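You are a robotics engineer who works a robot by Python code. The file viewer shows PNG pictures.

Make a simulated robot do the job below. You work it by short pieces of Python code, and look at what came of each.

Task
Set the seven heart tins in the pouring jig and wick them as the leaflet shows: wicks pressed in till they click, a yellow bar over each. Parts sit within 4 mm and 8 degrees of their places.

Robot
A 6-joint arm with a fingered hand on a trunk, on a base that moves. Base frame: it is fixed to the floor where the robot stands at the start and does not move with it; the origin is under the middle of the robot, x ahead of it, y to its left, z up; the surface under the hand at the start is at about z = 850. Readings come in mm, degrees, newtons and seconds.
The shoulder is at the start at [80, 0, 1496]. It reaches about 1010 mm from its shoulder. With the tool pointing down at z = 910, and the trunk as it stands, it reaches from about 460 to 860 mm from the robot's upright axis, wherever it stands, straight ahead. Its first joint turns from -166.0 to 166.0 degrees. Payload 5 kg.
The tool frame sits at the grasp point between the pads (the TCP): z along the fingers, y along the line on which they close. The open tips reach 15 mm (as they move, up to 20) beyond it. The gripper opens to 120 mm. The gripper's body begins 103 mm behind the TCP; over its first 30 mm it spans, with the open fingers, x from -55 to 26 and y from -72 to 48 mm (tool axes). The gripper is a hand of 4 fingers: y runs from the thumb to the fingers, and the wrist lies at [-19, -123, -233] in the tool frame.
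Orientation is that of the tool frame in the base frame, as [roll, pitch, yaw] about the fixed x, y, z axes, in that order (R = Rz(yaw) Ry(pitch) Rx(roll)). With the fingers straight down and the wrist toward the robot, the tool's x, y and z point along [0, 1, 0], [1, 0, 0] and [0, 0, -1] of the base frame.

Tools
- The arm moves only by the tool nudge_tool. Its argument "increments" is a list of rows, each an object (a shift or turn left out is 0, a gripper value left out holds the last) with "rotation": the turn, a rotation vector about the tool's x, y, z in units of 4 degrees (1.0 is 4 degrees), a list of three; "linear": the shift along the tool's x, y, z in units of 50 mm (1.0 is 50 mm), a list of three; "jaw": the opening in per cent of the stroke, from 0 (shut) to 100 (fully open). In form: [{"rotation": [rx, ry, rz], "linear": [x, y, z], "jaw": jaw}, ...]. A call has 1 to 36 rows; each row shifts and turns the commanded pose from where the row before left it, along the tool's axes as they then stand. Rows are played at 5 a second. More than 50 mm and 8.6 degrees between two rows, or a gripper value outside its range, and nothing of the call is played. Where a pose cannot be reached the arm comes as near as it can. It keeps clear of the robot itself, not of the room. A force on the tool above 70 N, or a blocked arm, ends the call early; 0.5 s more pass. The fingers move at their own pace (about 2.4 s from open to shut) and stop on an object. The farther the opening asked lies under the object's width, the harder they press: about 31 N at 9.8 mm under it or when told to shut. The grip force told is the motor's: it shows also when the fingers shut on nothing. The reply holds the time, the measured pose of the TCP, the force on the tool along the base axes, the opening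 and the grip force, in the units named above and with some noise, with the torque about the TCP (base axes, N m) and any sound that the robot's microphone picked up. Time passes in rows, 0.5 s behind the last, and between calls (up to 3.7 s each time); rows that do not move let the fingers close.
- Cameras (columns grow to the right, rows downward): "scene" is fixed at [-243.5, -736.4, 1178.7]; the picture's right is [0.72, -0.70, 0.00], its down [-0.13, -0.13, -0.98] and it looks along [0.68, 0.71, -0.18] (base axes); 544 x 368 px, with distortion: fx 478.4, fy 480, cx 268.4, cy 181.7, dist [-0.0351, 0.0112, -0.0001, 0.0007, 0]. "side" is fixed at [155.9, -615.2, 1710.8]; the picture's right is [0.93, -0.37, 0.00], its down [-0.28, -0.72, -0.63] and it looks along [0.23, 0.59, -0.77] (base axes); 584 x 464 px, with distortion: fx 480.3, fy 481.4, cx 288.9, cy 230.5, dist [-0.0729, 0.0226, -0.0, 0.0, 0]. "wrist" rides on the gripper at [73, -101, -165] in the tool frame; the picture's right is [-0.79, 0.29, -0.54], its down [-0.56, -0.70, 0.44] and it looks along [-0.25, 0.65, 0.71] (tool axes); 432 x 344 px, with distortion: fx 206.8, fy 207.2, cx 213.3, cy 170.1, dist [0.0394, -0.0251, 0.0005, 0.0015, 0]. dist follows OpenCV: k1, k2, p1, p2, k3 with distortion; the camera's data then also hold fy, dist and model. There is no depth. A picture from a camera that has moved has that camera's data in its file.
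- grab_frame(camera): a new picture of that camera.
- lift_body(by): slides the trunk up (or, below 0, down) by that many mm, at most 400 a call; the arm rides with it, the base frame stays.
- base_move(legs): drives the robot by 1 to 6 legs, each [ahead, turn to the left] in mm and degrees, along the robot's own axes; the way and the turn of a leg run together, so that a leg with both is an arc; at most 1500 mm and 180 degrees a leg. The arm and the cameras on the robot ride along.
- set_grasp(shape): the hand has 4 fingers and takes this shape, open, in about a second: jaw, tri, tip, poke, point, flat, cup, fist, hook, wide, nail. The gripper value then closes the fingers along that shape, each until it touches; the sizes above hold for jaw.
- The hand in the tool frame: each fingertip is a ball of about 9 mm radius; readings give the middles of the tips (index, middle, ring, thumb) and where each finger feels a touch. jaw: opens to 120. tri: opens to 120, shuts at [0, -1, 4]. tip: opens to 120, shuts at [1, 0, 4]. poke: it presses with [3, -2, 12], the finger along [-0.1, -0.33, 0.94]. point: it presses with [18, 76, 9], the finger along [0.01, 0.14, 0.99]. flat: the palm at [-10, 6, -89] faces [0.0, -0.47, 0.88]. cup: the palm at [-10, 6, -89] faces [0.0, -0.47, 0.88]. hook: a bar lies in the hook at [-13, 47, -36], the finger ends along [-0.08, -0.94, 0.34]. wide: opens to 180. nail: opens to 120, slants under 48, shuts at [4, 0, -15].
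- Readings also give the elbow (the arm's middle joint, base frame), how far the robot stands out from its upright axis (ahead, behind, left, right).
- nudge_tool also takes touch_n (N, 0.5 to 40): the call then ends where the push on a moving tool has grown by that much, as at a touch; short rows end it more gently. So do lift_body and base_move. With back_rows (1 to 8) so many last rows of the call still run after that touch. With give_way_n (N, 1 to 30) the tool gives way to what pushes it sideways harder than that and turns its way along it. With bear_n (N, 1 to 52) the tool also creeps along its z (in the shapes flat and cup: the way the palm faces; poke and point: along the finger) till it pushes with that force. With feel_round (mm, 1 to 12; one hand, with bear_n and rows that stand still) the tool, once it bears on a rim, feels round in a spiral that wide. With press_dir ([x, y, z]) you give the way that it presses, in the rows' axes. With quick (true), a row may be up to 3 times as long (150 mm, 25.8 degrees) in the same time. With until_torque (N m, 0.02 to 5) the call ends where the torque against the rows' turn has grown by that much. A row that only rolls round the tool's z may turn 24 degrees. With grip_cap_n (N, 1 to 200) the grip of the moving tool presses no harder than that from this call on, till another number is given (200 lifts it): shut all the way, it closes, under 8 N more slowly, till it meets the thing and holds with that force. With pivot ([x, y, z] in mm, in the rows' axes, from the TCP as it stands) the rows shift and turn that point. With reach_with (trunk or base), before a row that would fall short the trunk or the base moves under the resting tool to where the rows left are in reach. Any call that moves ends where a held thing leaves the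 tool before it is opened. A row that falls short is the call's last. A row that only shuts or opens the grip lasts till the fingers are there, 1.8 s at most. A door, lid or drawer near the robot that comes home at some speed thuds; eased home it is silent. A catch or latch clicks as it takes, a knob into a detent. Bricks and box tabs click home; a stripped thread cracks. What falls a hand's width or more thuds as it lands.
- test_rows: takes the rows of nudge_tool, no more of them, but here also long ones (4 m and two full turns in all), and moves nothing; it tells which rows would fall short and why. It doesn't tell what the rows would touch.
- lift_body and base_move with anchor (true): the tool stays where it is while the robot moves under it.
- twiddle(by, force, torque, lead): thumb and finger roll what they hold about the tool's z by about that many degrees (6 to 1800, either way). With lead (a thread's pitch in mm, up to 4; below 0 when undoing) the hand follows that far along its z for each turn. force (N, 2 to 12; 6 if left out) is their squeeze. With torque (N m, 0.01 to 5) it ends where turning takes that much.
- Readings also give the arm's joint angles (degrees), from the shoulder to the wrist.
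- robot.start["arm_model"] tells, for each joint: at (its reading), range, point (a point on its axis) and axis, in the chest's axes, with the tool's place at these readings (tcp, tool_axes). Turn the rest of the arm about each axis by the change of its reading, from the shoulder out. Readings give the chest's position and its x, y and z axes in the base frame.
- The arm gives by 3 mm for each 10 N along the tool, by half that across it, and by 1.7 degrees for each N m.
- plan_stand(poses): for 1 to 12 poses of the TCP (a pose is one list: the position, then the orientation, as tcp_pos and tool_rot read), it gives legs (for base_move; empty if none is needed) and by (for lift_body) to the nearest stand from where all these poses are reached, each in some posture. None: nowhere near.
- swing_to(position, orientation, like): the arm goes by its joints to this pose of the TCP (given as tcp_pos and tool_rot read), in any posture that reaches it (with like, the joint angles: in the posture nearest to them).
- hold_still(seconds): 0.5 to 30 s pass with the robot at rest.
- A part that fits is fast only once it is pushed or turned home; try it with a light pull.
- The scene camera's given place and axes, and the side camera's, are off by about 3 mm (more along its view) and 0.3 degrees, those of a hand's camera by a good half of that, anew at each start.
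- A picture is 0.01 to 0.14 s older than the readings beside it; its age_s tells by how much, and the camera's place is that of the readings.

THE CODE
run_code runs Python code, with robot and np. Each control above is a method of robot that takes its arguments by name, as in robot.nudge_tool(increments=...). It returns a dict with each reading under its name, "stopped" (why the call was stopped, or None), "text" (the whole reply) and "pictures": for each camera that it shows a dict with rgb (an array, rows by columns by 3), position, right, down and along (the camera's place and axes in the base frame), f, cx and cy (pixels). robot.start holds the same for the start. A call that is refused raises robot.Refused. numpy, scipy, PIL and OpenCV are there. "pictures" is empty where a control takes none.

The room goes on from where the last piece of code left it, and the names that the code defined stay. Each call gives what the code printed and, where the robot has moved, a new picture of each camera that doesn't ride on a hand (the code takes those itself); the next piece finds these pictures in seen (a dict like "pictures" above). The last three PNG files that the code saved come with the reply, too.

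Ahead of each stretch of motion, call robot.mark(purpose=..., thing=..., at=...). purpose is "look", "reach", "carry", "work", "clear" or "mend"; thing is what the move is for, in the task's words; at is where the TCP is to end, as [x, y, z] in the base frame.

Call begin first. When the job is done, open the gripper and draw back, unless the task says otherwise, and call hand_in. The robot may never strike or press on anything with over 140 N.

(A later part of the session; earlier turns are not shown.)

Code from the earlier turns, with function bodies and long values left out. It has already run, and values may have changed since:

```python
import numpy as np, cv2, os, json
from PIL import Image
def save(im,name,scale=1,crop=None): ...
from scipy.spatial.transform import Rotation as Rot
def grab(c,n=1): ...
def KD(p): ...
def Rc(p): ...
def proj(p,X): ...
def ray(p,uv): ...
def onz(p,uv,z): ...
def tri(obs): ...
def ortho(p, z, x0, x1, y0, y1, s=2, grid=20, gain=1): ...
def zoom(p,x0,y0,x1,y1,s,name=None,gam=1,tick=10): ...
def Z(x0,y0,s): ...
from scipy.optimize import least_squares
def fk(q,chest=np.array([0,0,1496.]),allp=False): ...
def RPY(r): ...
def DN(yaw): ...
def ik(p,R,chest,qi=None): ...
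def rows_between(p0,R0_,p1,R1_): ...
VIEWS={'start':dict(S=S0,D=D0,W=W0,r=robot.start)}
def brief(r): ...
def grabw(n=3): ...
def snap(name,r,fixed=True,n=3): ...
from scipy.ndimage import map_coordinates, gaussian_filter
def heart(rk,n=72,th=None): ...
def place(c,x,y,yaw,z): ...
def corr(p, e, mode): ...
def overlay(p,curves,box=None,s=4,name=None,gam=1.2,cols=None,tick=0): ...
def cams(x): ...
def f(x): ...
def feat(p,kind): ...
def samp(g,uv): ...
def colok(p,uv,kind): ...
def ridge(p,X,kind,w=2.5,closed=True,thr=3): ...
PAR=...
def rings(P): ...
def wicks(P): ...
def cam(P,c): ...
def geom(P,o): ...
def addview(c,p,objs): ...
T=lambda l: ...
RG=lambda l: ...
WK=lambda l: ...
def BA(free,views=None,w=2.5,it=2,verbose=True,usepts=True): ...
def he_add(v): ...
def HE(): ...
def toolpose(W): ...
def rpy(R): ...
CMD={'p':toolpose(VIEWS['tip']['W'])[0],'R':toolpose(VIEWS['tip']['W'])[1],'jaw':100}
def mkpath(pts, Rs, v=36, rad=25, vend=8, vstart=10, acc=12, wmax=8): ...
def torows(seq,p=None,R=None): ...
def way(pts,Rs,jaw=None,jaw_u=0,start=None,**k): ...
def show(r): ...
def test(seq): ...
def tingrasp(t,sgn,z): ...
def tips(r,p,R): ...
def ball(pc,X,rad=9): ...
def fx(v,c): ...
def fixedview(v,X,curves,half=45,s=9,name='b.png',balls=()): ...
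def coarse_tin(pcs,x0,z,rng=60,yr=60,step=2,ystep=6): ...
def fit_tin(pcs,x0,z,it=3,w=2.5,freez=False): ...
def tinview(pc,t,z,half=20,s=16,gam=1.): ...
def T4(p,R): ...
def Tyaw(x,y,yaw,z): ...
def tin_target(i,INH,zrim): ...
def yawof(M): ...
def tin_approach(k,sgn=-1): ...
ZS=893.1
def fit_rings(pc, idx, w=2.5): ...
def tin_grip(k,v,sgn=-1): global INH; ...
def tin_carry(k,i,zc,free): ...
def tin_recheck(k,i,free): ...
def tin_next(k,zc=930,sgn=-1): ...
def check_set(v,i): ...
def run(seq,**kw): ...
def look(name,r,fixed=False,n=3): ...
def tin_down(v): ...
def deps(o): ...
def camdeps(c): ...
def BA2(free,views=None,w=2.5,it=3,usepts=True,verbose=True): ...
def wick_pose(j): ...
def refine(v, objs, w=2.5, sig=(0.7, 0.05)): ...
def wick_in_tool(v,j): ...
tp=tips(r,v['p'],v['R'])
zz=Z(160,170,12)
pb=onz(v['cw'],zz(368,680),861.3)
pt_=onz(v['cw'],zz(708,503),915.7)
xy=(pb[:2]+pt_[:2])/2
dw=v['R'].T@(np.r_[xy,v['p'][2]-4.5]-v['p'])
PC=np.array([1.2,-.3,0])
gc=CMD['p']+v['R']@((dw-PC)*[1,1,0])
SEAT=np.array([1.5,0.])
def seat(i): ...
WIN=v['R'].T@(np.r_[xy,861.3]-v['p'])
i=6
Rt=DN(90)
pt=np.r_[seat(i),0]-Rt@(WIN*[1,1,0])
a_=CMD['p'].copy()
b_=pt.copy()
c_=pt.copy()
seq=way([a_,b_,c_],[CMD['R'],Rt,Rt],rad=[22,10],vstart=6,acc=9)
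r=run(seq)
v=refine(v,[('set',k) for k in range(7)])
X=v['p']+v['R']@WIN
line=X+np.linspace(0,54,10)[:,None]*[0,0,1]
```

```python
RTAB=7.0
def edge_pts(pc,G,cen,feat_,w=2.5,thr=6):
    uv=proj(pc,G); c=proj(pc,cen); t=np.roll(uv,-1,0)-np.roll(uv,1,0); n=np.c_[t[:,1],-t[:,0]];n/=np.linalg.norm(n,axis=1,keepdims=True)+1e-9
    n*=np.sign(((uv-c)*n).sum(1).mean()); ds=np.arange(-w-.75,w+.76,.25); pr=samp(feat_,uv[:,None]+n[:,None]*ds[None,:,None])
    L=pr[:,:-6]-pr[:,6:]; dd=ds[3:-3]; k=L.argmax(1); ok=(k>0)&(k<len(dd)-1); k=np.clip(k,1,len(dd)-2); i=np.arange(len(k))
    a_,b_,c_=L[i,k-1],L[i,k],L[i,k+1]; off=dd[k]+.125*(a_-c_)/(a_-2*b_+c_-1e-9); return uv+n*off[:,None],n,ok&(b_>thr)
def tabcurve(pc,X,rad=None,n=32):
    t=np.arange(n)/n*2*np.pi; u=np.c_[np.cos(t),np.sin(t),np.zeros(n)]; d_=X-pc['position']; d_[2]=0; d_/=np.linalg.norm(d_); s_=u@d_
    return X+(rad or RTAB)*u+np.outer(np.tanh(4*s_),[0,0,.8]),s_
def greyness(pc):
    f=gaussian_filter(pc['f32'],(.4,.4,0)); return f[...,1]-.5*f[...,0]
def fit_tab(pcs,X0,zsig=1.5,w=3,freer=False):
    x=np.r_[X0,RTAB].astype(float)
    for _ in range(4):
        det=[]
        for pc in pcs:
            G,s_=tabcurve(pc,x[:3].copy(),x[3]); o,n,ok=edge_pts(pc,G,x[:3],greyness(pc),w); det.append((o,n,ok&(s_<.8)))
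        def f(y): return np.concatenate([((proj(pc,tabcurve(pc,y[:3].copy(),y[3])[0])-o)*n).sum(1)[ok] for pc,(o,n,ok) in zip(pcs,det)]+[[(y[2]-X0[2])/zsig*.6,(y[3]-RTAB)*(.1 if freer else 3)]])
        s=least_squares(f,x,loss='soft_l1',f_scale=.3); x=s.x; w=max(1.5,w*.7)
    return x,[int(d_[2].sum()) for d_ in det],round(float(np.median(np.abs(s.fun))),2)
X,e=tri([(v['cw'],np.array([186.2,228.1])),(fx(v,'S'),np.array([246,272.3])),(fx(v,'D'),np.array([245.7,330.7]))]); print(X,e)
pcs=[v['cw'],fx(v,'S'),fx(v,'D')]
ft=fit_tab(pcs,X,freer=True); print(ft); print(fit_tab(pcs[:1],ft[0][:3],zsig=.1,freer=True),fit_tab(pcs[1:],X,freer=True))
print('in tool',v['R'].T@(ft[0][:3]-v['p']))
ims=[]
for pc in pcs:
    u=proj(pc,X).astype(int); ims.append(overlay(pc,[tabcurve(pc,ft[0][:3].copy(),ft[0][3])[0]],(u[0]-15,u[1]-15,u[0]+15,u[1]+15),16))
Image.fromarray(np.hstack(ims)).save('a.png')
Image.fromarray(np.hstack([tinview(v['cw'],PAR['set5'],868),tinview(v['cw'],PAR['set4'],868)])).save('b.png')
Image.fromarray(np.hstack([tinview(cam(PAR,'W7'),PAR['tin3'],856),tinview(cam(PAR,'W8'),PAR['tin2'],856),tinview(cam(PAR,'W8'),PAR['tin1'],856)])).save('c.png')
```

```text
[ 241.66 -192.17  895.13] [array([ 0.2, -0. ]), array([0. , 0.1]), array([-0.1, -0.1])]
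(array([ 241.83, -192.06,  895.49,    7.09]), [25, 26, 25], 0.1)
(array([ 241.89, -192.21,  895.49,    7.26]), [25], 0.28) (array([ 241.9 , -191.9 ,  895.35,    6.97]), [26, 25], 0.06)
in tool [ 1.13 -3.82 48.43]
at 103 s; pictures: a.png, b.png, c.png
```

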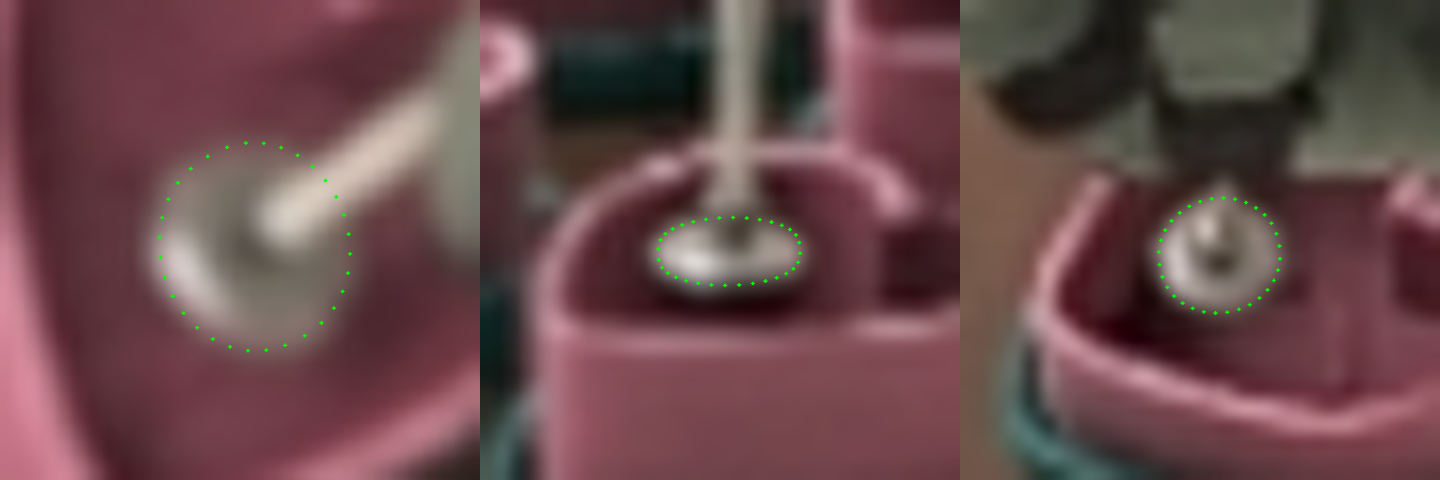

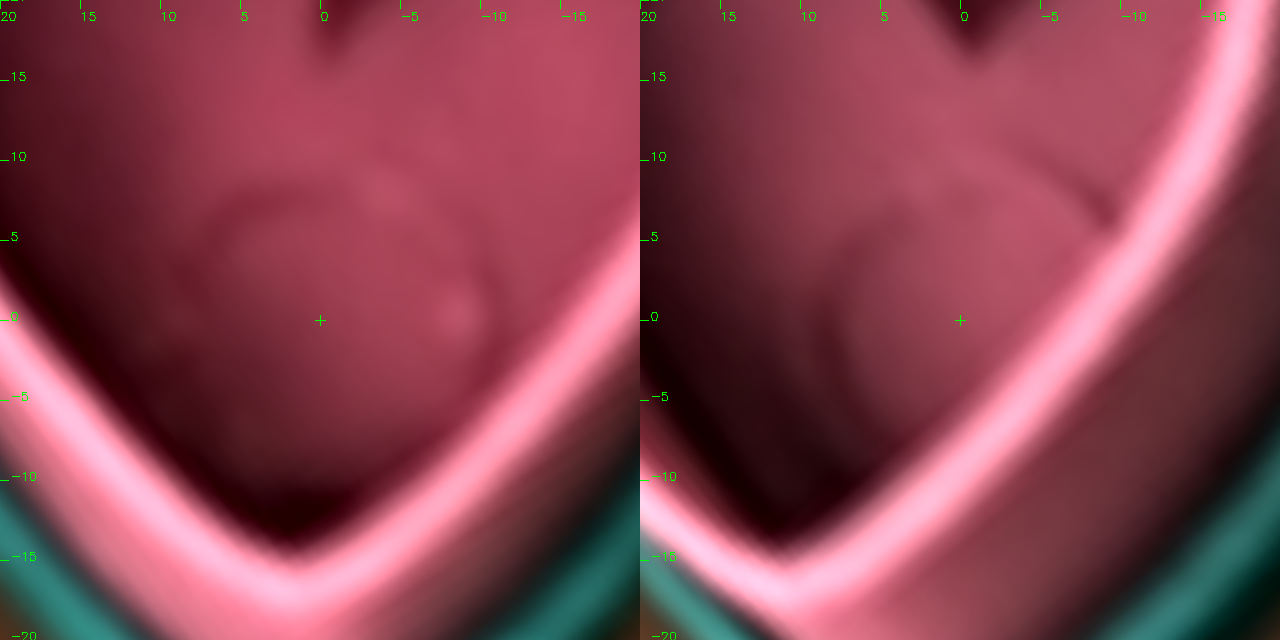

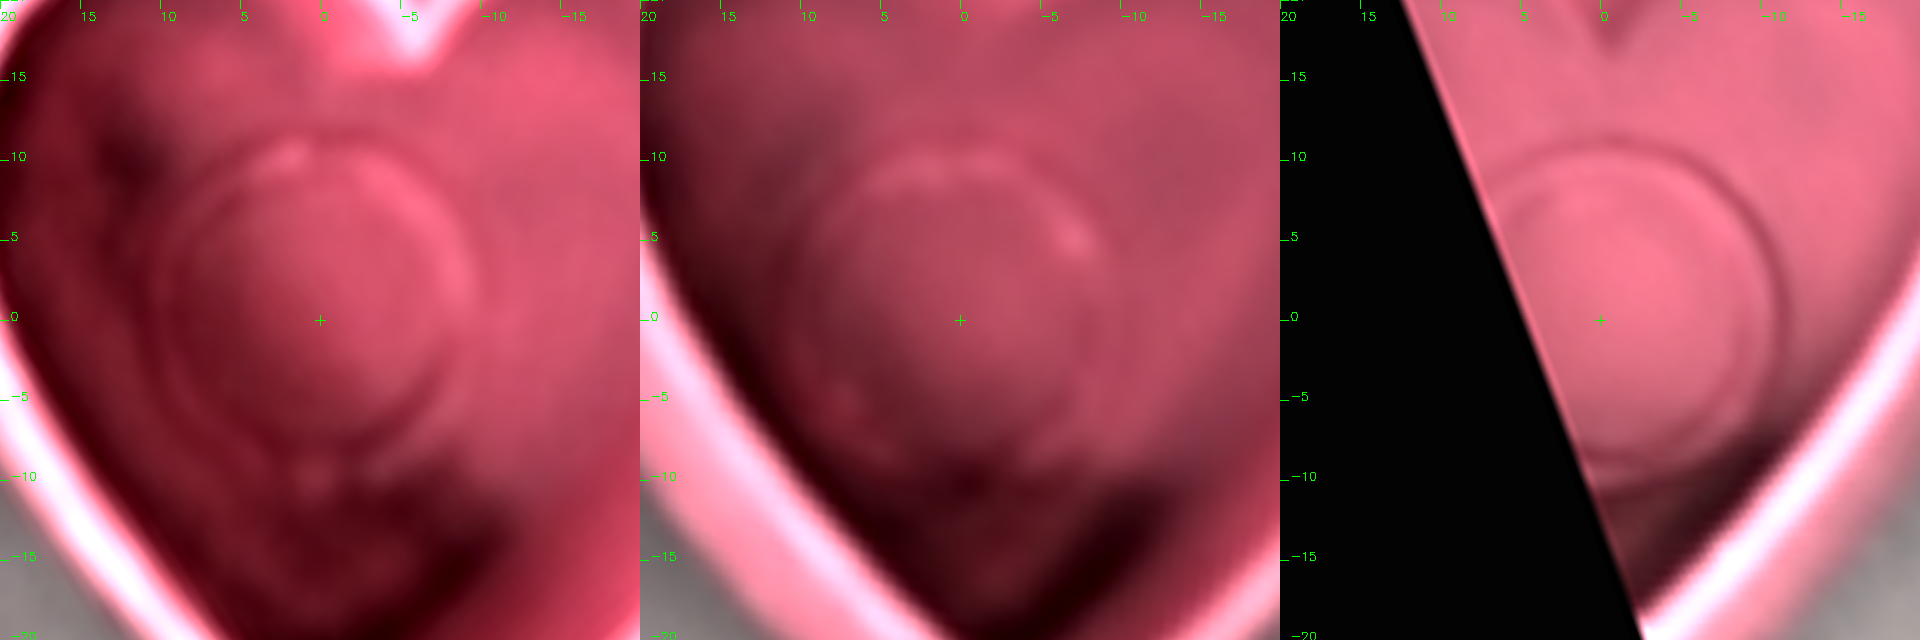

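```python
SEAT=np.array([.6,0.]); RTAB=7.1
PIN=np.array([1.6,-.9,3.8])
def align(a,b):
    a=a/np.linalg.norm(a);b=b/np.linalg.norm(b); c=np.cross(a,b); s_=np.linalg.norm(c)
    return Rot.from_rotvec(c/max(s_,1e-12)*np.arctan2(s_,a@b)).as_matrix()
def wick_aim(v,tab,i,ztab,gain=1.):
    TB=v['R'].T@(tab-v['p']); dR=align(v['R']@(TB-PIN),np.array([0,0,-1.])); Rn=dR@v['R']
    pn=np.r_[seat(i),ztab]-Rn@TB; return CMD['p']+(pn-v['p']),dR@CMD['R'],TB
pn,Rn,TB=wick_aim(v,ft[0][:3],6,875); print(pn,rpy(Rn))
seq=way([pn+[0,0,8],pn],[Rn,Rn],v=10,vend=4,vstart=6,rad=4)
r=run(seq); v=look('wq6',r,True); v=refine(v,[('set',k) for k in range(7)])
X=v['p']+v['R']@TB; ft=fit_tab([v['cw']],X,zsig=.1); print(X,ft,seat(6))
overlay(v['cw'],[tabcurve(v['cw'],ft[0][:3].copy())[0],geom(PAR,('set',6))],(140,170,260,280),9,'a.png');
fixedview(v,v['p']-[0,0,20],[np.linspace(X,v['p']+v['R']@PIN,10)],half=30,s=13)
```

```text
[ 248.74 -192.68  922.66] [176.03  -0.46  90.02]
clock=103.6 stopped=None tcp_pos=[246.0, -192.6, 922.3] tool_rot=[176.1, -0.6, 90.0] wrist_force=[0.0, -1.0, -0.3] opening=2.6 grasp_force=5.0 tips [[2.2, 8.2, 4.9], [-0.6, -10.1, 3.1]]
    {'touch': [[2.1, 1.3, 4.3], None, None, [1.8, -1.5, 2.3]], "joints allow a turn about the tool's z of": [90.0, -40.0]}
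wq6 at [ 247.06 -192.28  923.66] [176.21  -0.6   90.02] off cmd [-1.69  0.4   0.99]
refined [ 0.05  0.65  0.84 -0.01 -0.01  0.02] 413 tool [ 247.18 -192.87  922.76]
[ 246.56 -191.21  874.2 ] (array([ 247.13, -191.65,  874.19,    7.04]), [23], 0.15) [ 246.5  -191.43]
at 104 s; pictures: scene, side, a.png, b.png
```

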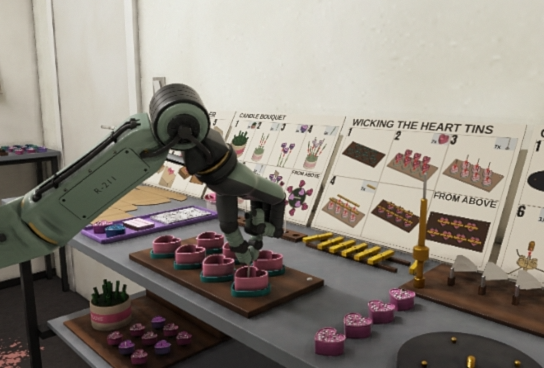

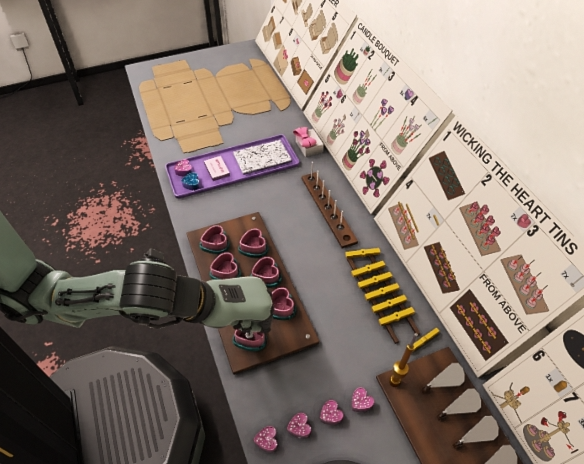

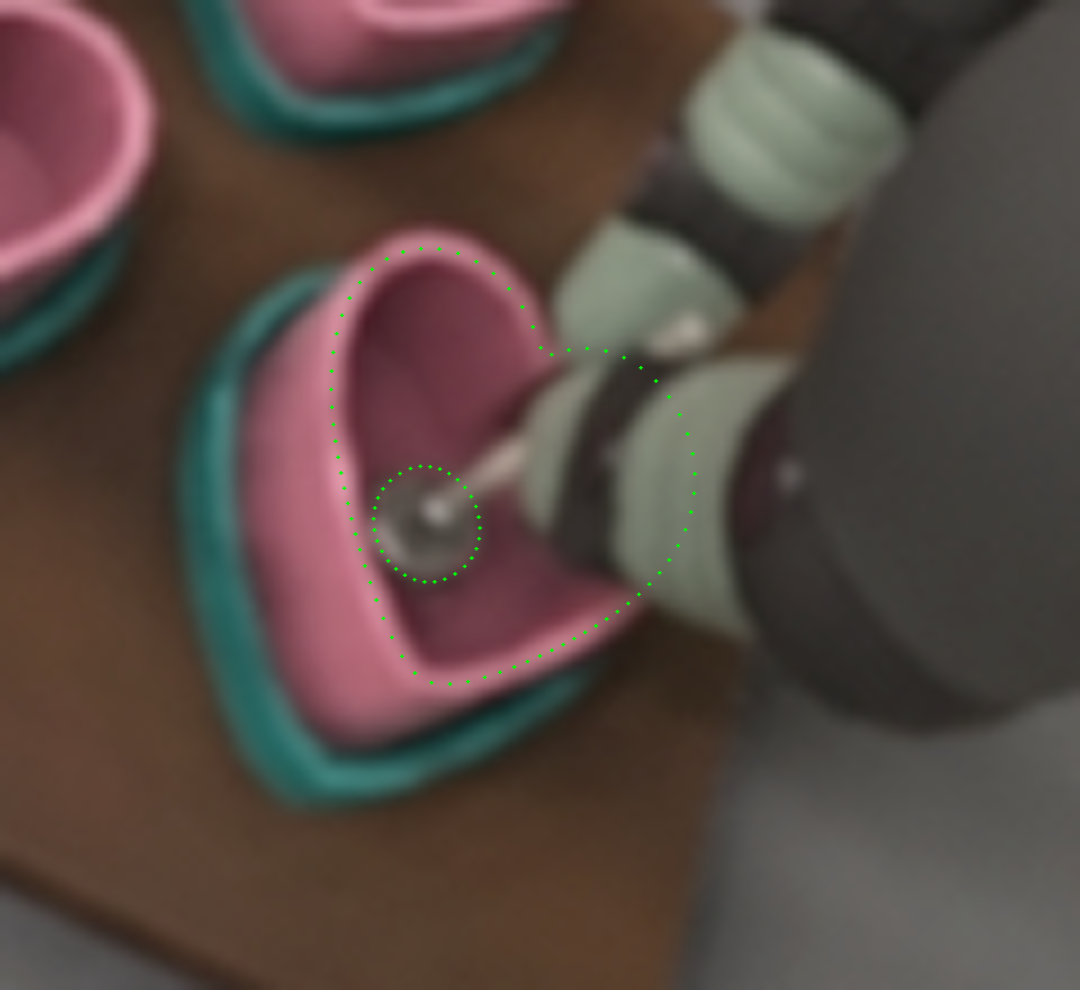

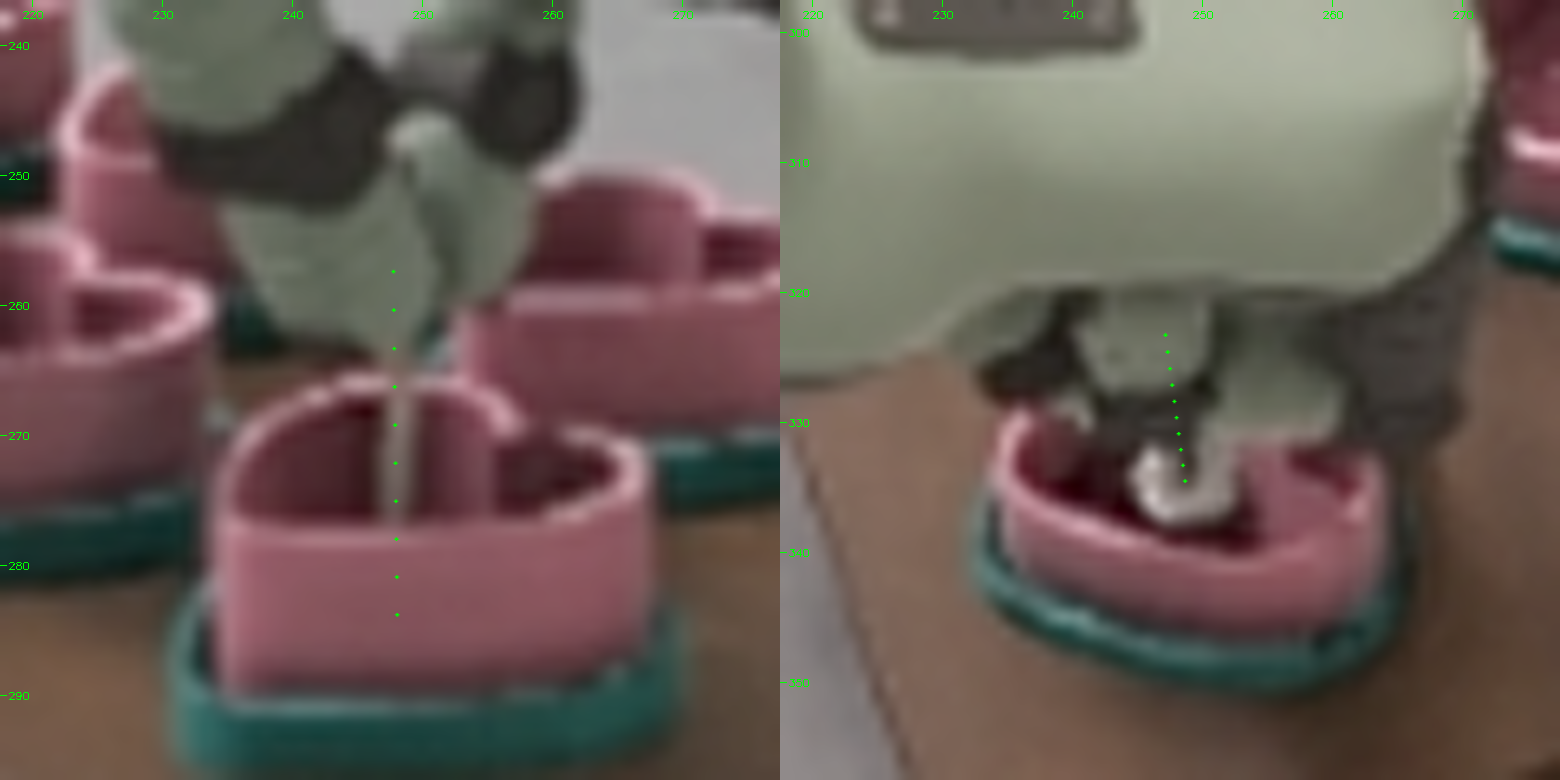

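```python
robot.mark(purpose='work',thing='wick',at=[float(x) for x in CMD['p']-[0,0,9]])
p0_=CMD['p'].copy()
r=run([(p0_-[0,0,z],CMD['R'],None) for z in (2,4,5.5,7,8,9,10,11)],touch_n=9); print(r['text'])
v=look('wd6',r,True); v=refine(v,[('set',k) for k in range(7)])
X=v['p']+v['R']@TB; print(X)
overlay(v['cw'],[geom(PAR,('set',6))],(140,170,260,280),9,'a.png');
fixedview(v,v['p']-[0,0,20],[],half=30,s=13)
```

```text
clock=105.5 stopped=None tcp_pos=[246.8, -190.1, 912.7] tool_rot=[176.0, -0.5, 90.0] wrist_force=[0.1, -1.0, 4.4] opening=1.8 grasp_force=5.2 tips [[2.2, 8.2, 4.9], [0.8, -10.2, 3.2]]
    {'touch': [[2.8, 1.5, 4.2], None, None, [2.1, -2.1, 4.3]], "joints allow a turn about the tool's z of": [100.0, -50.0], 'heard': 'snap'}
clock: 105.5
tcp_pos: [246.8, -190.1, 912.7]
tool_rot: [176.0, -0.5, 90.0]
wrist_force: [0.1, -1.0, 4.4]
ft_torque: [0.01, 0.01, -0.03]
opening: 1.8
grasp_force: 5.2
shape: tip
fingertips: [[2.2, 8.2, 4.9], [-10.4, -4.5, -66.7], [-32.9, -5.9, -76.5], [0.8, -10.2, 3.2]]
touch: [[2.8, 1.5, 4.2], -, -, [2.1, -2.1, 4.3]]
joint angles: [41.2, -2.8, 0.0, 127.2, 25.9, -91.5, -32.6]
elbow: [-116.1, -12.5, 978.2]
joints allow a turn about the tool's z of: [100.0, -50.0]
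trunk travel left (down, up): [-665.0, 175.0]
robot x, y, heading: [-211.7, 0.4, -0.1]
stands out: [505.0, 296.0, 338.0, 338.0]
chest position: [-212.1, -1.2, 1386.4]
chest axes: [[1.0, -0.0014, 0.0003], [0.0014, 1.0, 0.0], [-0.0003, 0.0, 1.0]]
heard: snap
wd6 at [ 245.96 -190.43  913.43] [176.13  -0.56  90.  ] off cmd [-2.78  2.25  1.77]
refined [ 1.13 -0.88  0.2   0.    0.01 -0.01] 406 tool [ 247.   -190.92  914.39]
[ 246.46 -189.34  865.82]
at 105 s; pictures: scene, side, a.png, b.png
```

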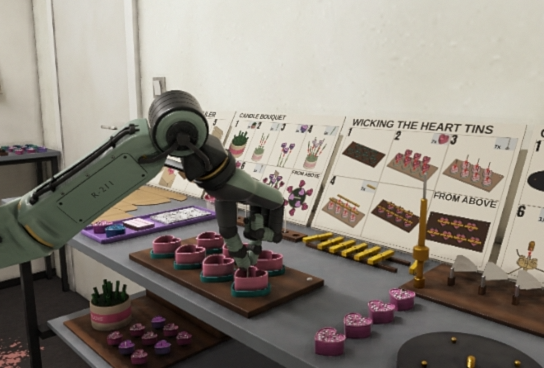

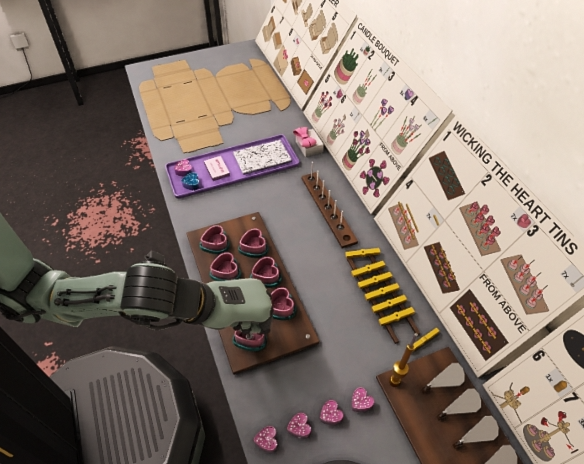

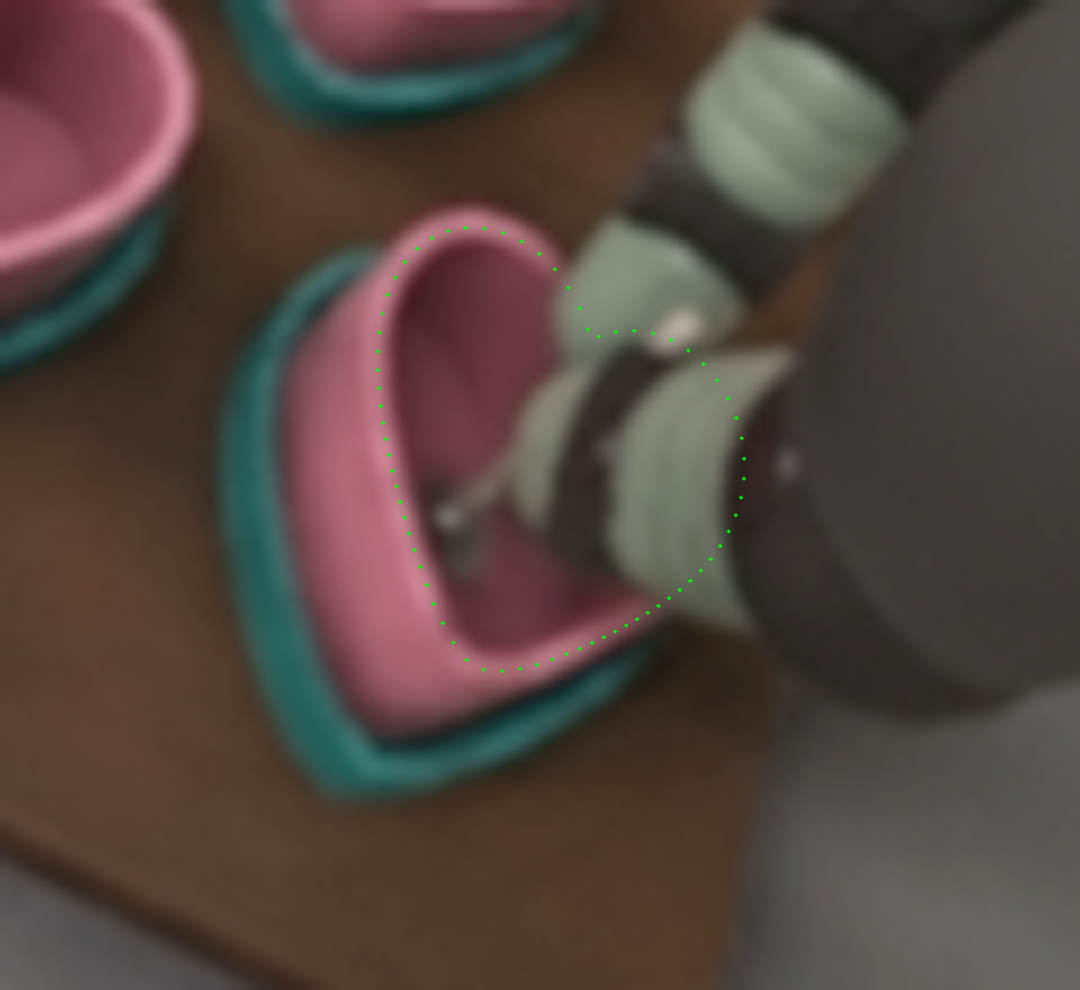

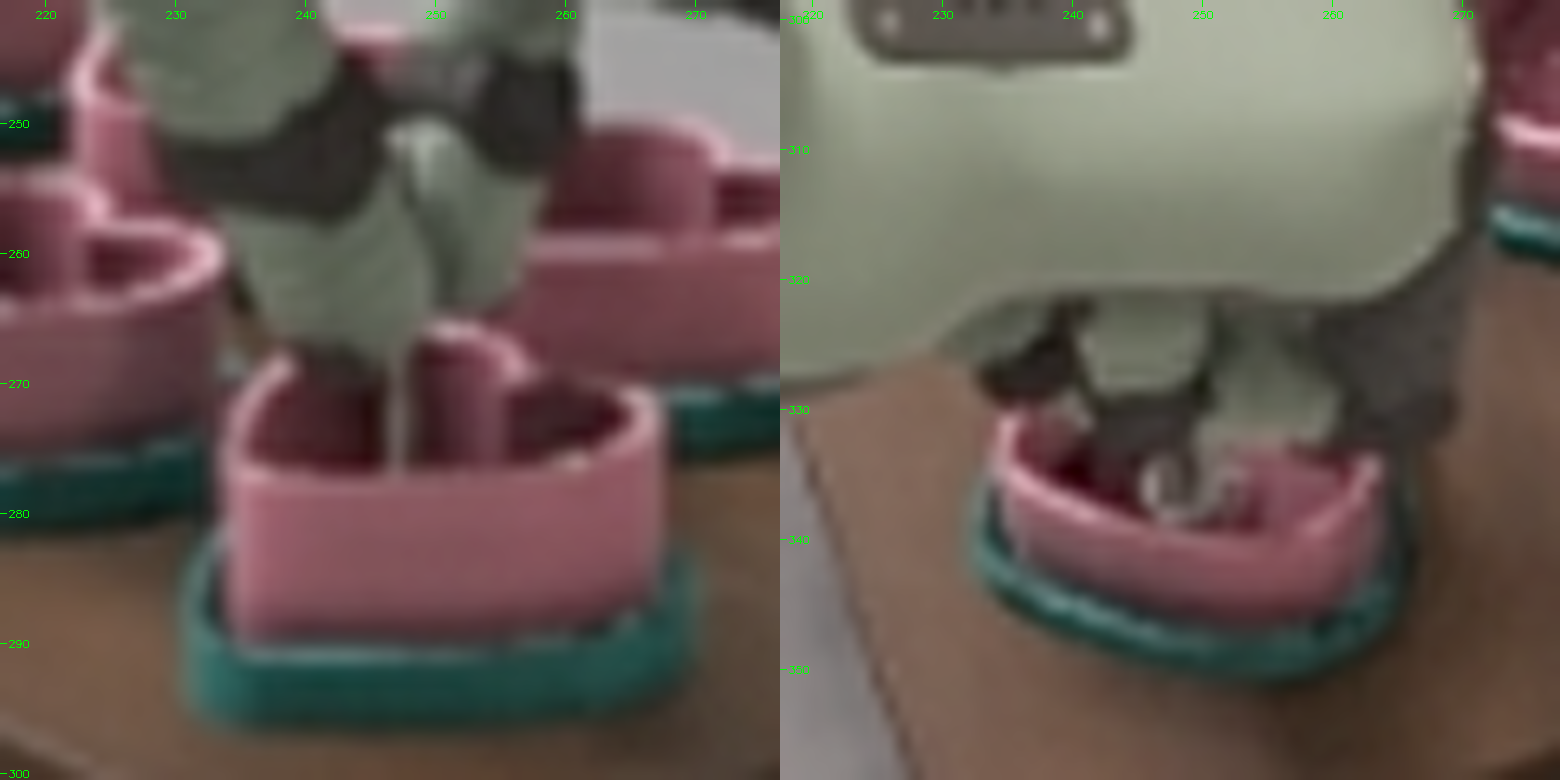

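```python
def pull_check(i,dz=5):
    p0_=CMD['p'].copy()
    r=run([(p0_+[0,0,dz*.6],CMD['R'],None),(p0_+[0,0,dz],CMD['R'],None)],touch_n=12)
    v=look('pull%d'%i,r,True); v=refine(v,[('set',k) for k in range(7) if k!=i])
    f3=fit_tin([v['cw'],fx(v,'S')],PAR['set%d'%i],ZS+2,freez=True); fs=fit_tin([fx(v,'S')],PAR['set%d'%i],ZS+2,freez=True)
    print('rim after pull',f3,PAR['set%d'%i]); return v,f3
v,f3=pull_check(6)
fixedview(v,v['p']-[0,0,20],[geom(PAR,('set',6))],half=30,s=13)
```

```text
clock=106.3 stopped=None tcp_pos=[247.6, -190.9, 918.3] tool_rot=[176.1, -0.5, 89.9] wrist_force=[0.3, 0.4, 0.1] opening=1.9 grasp_force=4.8 tips [[2.2, 8.2, 4.9], [0.8, -10.2, 3.2]]
    {'touch': [[2.1, 0.9, 4.4], None, None, [2.3, -1.8, 3.8]], "joints allow a turn about the tool's z of": [100.0, -50.0]}
pull6 at [ 247.88 -190.7   917.53] [176.17  -0.52  89.86] off cmd [-0.87  1.97  0.86]
refined [ 0.    0.6   0.33  0.03 -0.04 -0.04] 360 tool [ 247.76 -190.98  916.99]
rim after pull (array([ 246.8 , -190.03,    2.41,  894.98]), 113, 0.19) [ 245.9  -191.42   -0.43]
at 106 s; pictures: scene, side, b.png
```

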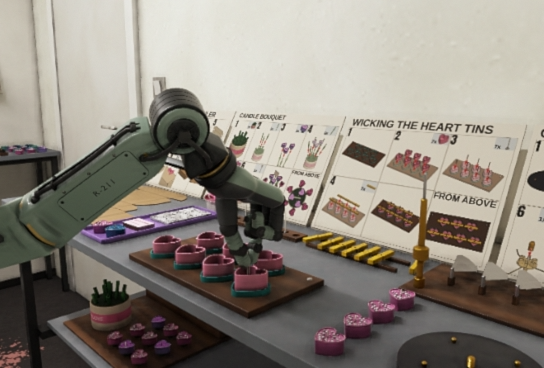

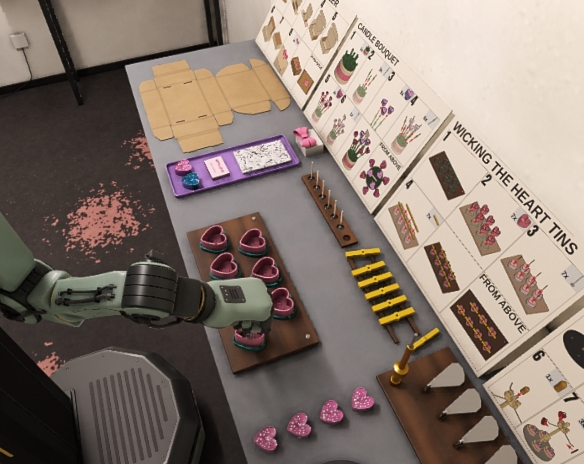

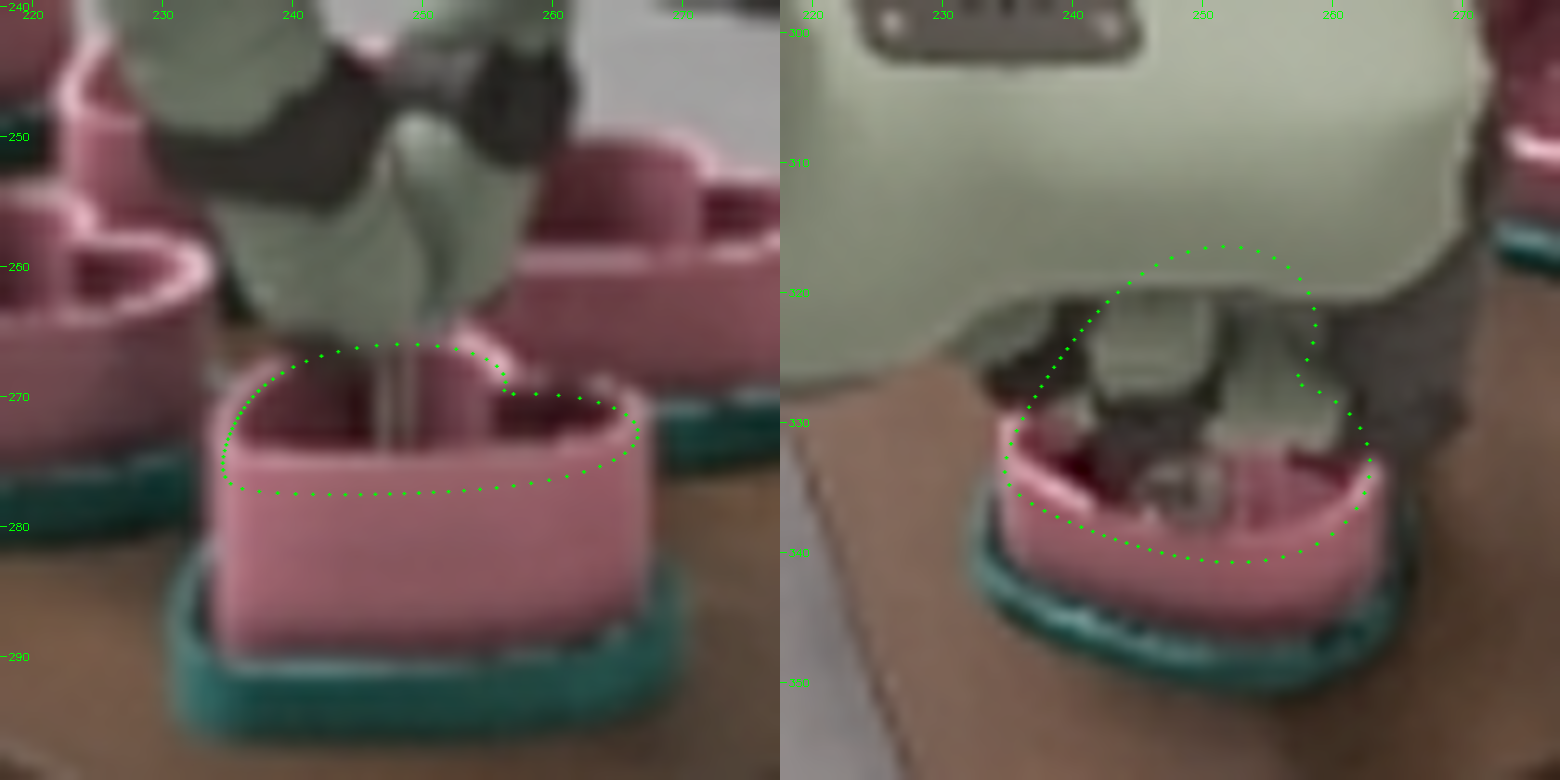

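```python
RW=RPY([176.2,0,90]); PIN=np.array([1.3,-.7,3.8]); ZP=901.3
def wick_pose(j): return np.r_[wicks(PAR)[j],ZP]-RW@PIN,RW
def wick_release_and_go(j,down=3.5):
    pd=CMD['p']-[0,0,down]; a_=pd.copy(); a_[2]=952
    robot.mark(purpose='clear',thing='wick',at=[float(x) for x in a_])
    r=run([(pd,CMD['R'],None),(pd,CMD['R'],None),(pd,CMD['R'],17)])
    g,Rg=wick_pose(j); robot.mark(purpose='reach',thing='wick',at=[float(x) for x in g])
    seq=way([a_,g+[0,0,44],g],[CMD['R'],Rg,Rg],rad=[14,16]); r=run(seq); assert r['stopped'] is None
    v=look('w%d'%j,r,True); return refine(v,WK(range(max(0,j-4),j+1)))
def wick_close(v,j):
    X=np.r_[wicks(PAR)[j],(v['p']+v['R']@PIN)[2]]; d_=X-(v['p']+v['R']@PIN); print('off',d_); assert np.linalg.norm(d_)<4
    gc=CMD['p']+d_*[.8,.8,0]
    r=run([(gc,CMD['R'],10),(gc,CMD['R'],0)],grip_cap_n=5)
    v=look('wc%d'%j,r,True); v=refine(v,WK(range(max(0,j-4),j+1)))
    print('wick in tool',v['R'].T@(np.r_[wicks(PAR)[j],ZP]-v['p']))
    assert r.get('touch') and r['touch'][0] and r['touch'][3]
    return v
v=wick_release_and_go(5); check_set(v,6)
im1=overlay(v['cw'],[geom(PAR,('wick',5))],(160,170,250,260),8)
fixedview(v,np.r_[seat(6),895],[geom(PAR,('set',6))],half=30,s=13)
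v=wick_close(v,5)
Image.fromarray(np.hstack([im1,overlay(v['cw'],[geom(PAR,('wick',5))],(160,170,250,260),8)])).save('a.png')
```

```text
clock=108.1 stopped=None tcp_pos=[246.5, -191.5, 913.2] tool_rot=[176.1, -0.5, 89.9] wrist_force=[-0.2, 0.0, -0.3] opening=21.2 grasp_force=0.1 tips [[1.1, 18.8, 4.8], [0.0, -20.3, 3.3]]
    {'mean force': [-0.58, -0.33, 0.9], "joints allow a turn about the tool's z of": [100.0, -50.0]}
clock=111.5 stopped=None tcp_pos=[528.7, -1.9, 904.5] tool_rot=[176.3, -0.1, 89.9] wrist_force=[0.1, -0.1, 0.1] opening=21.9 grasp_force=0.0 tips [[1.1, 18.8, 4.8], [0.0, -20.3, 3.3]]
    {"joints allow a turn about the tool's z of": [120.0, -100.0]}
w5 at [529.06  -1.15 904.02] [176.37  -0.06  90.  ] off cmd [-1.34  1.09 -1.12]
refined [-0.03  0.19 -0.16 -0.01  0.    0.  ] 50 tool [528.8   -1.2  904.01]
set 6 (array([ 246.29, -191.01,    0.4 ,  893.03]), 144, 0.06) [ 245.56 -191.57    0.02]
off [ 1.62 -1.04  0.  ]
clock=113.3 stopped=None tcp_pos=[529.7, -2.0, 903.9] tool_rot=[176.3, -0.1, 89.9] wrist_force=[0.2, 0.3, 0.0] opening=0.0 grasp_force=4.9 tips [[3.6, 9.2, 5.2], [-0.2, -9.1, 4.0]]
    {'touch': [[0.3, 2.5, 4.6], None, None, [0.7, -0.8, 4.0]], "joints allow a turn about the tool's z of": [120.0, -100.0]}
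wc5 at [529.36  -2.1  903.2 ] [176.29  -0.13  89.97] off cmd [-2.34  0.96 -1.94]
refined [ 0.45 -0.1   0.44 -0.    0.01  0.  ] 45 tool [529.85  -2.56 903.23]
wick in tool [ 1.62 -0.02  1.93]
at 113 s; pictures: scene, side, b.png, a.png
```

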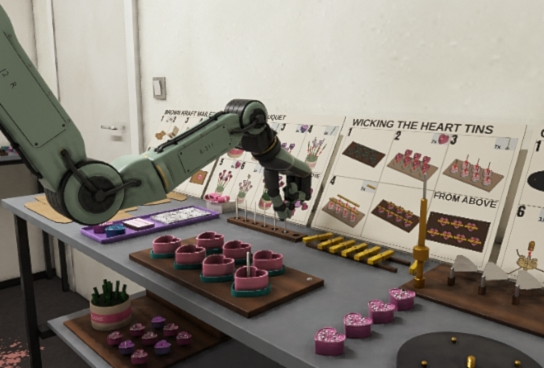

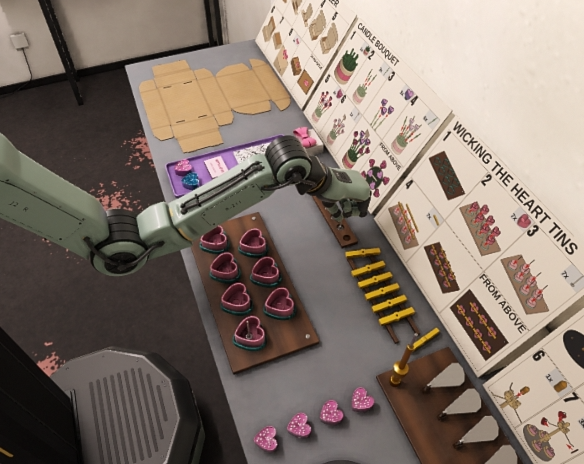

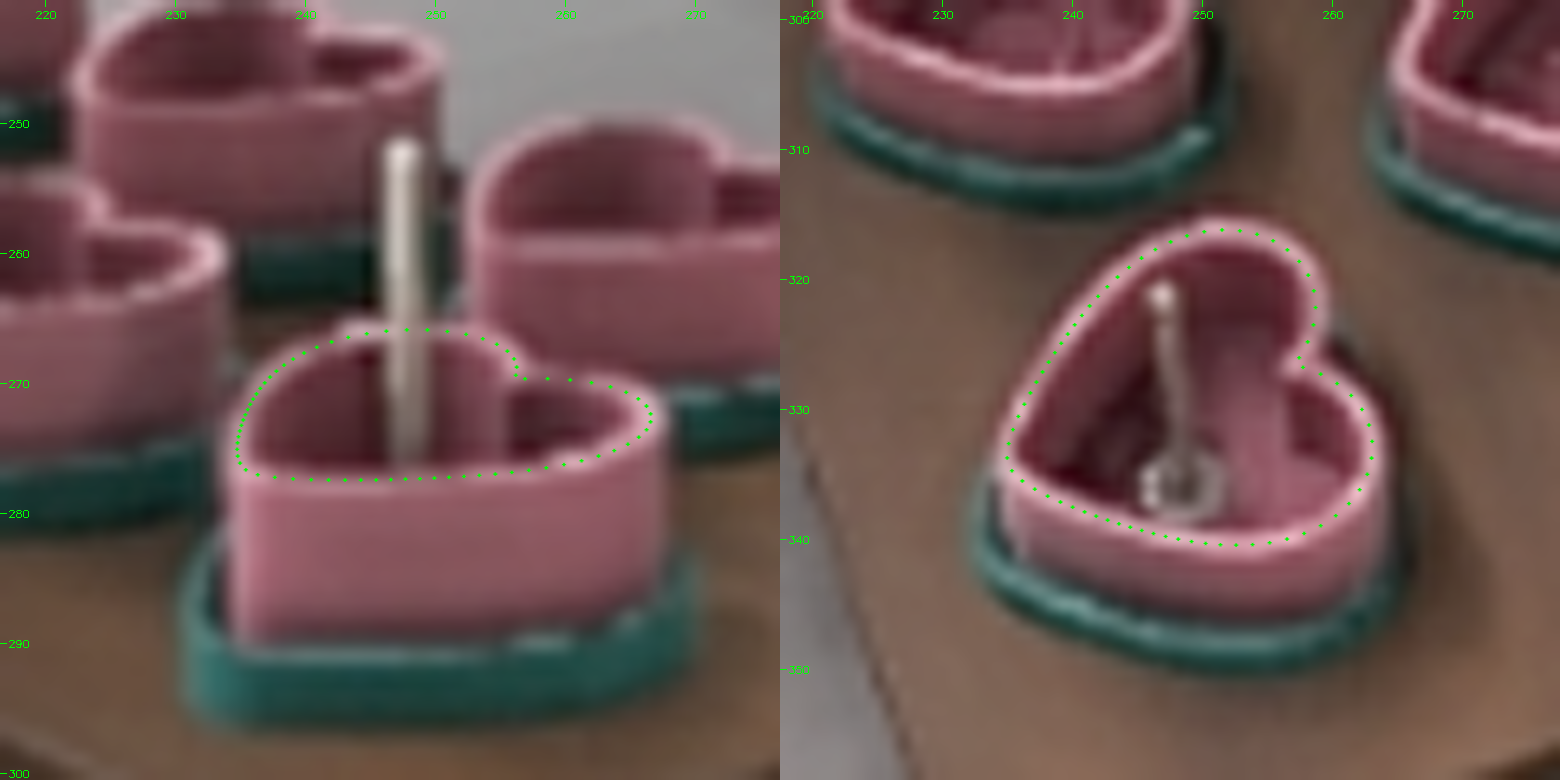

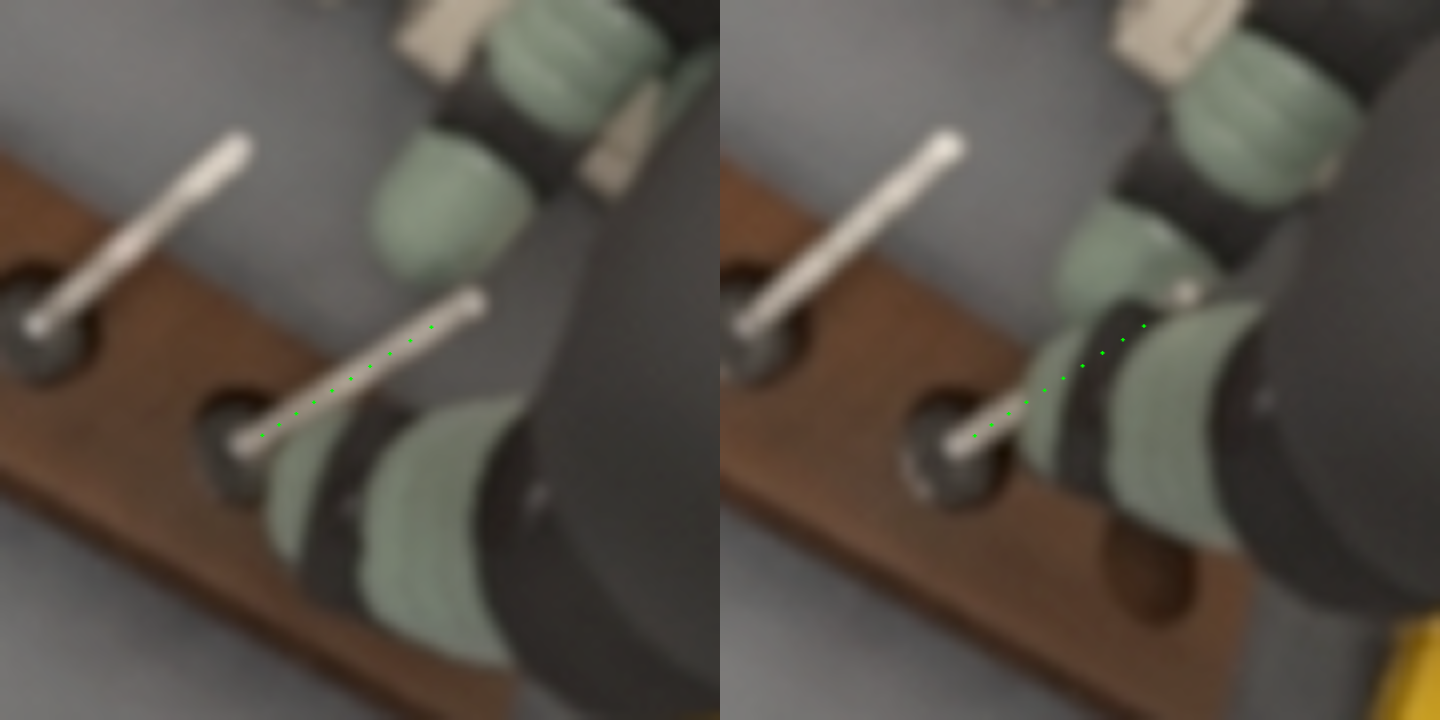

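```python
ALLSET=[('set',k) for k in range(7)]
def wick_carry(v,j,i):
    TB=v['R'].T@(np.r_[wicks(PAR)[j],857.6]-v['p']); 
    pt=np.r_[seat(i),875.5]-RW@TB+[1.5,-.7,0]
    robot.mark(purpose='carry',thing='wick',at=[float(x) for x in pt-[0,0,9]])
    a_=CMD['p'].copy();a_[2]=958; b_=pt.copy();b_[2]=958
    seq=way([a_,b_,pt],[CMD['R'],RW,RW],rad=[22,14],vstart=6,acc=9,vend=6)
    tr=robot.test_rows(increments=torows(seq))['text']; assert tr.startswith('every'),tr
    r=run(seq); assert r['stopped'] is None and r.get('touch')
    v=look('wp%d'%j,r,True); v=refine(v,ALLSET)
    X=v['p']+v['R']@TB; ft=fit_tab([v['cw']],X,zsig=.1,w=4); print('tab pred',X,'fit',ft,'seat',seat(i))
    v['tab']=ft[0][:3]; v['ok']=ft[1][0]>=14 and ft[2]<.4
    pin=v['p']+v['R']@PIN; print('pinch',pin)
    overlay(v['cw'],[tabcurve(v['cw'],ft[0][:3].copy())[0],geom(PAR,('set',i))],(140,170,260,280),6,'a.png');
    fixedview(v,v['p']-[0,0,20],[np.linspace(v['tab'],pin,10)],half=25,s=12)
    return v
v=wick_carry(v,5,5)
```

```text
clock=116.6 stopped=None tcp_pos=[244.1, -111.3, 920.5] tool_rot=[176.5, 0.0, 90.0] wrist_force=[0.0, 0.7, 0.0] opening=0.0 grasp_force=4.7 tips [[3.6, 9.2, 5.2], [1.2, -8.7, 3.3]]
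    {'touch': [[1.5, 2.0, 5.0], None, None, [0.8, -1.4, 3.6]], "joints allow a turn about the tool's z of": [80.0, -50.0]}
wp5 at [ 242.79 -113.3   920.29] [176.33  -0.    89.97] off cmd [-3.71 -1.82 -0.84]
refined [ 0.62 -1.47  0.31  0.01 -0.05 -0.02] 391 tool [ 244.12 -112.9   921.07]
tab pred [ 244.17 -111.36  875.44] fit (array([ 243.37, -111.24,  875.44,    6.74]), [24], 0.17) seat [ 245.16 -109.25]
pinch [ 243.67 -111.6   917.23]
at 117 s; pictures: scene, side, a.png, b.png
```

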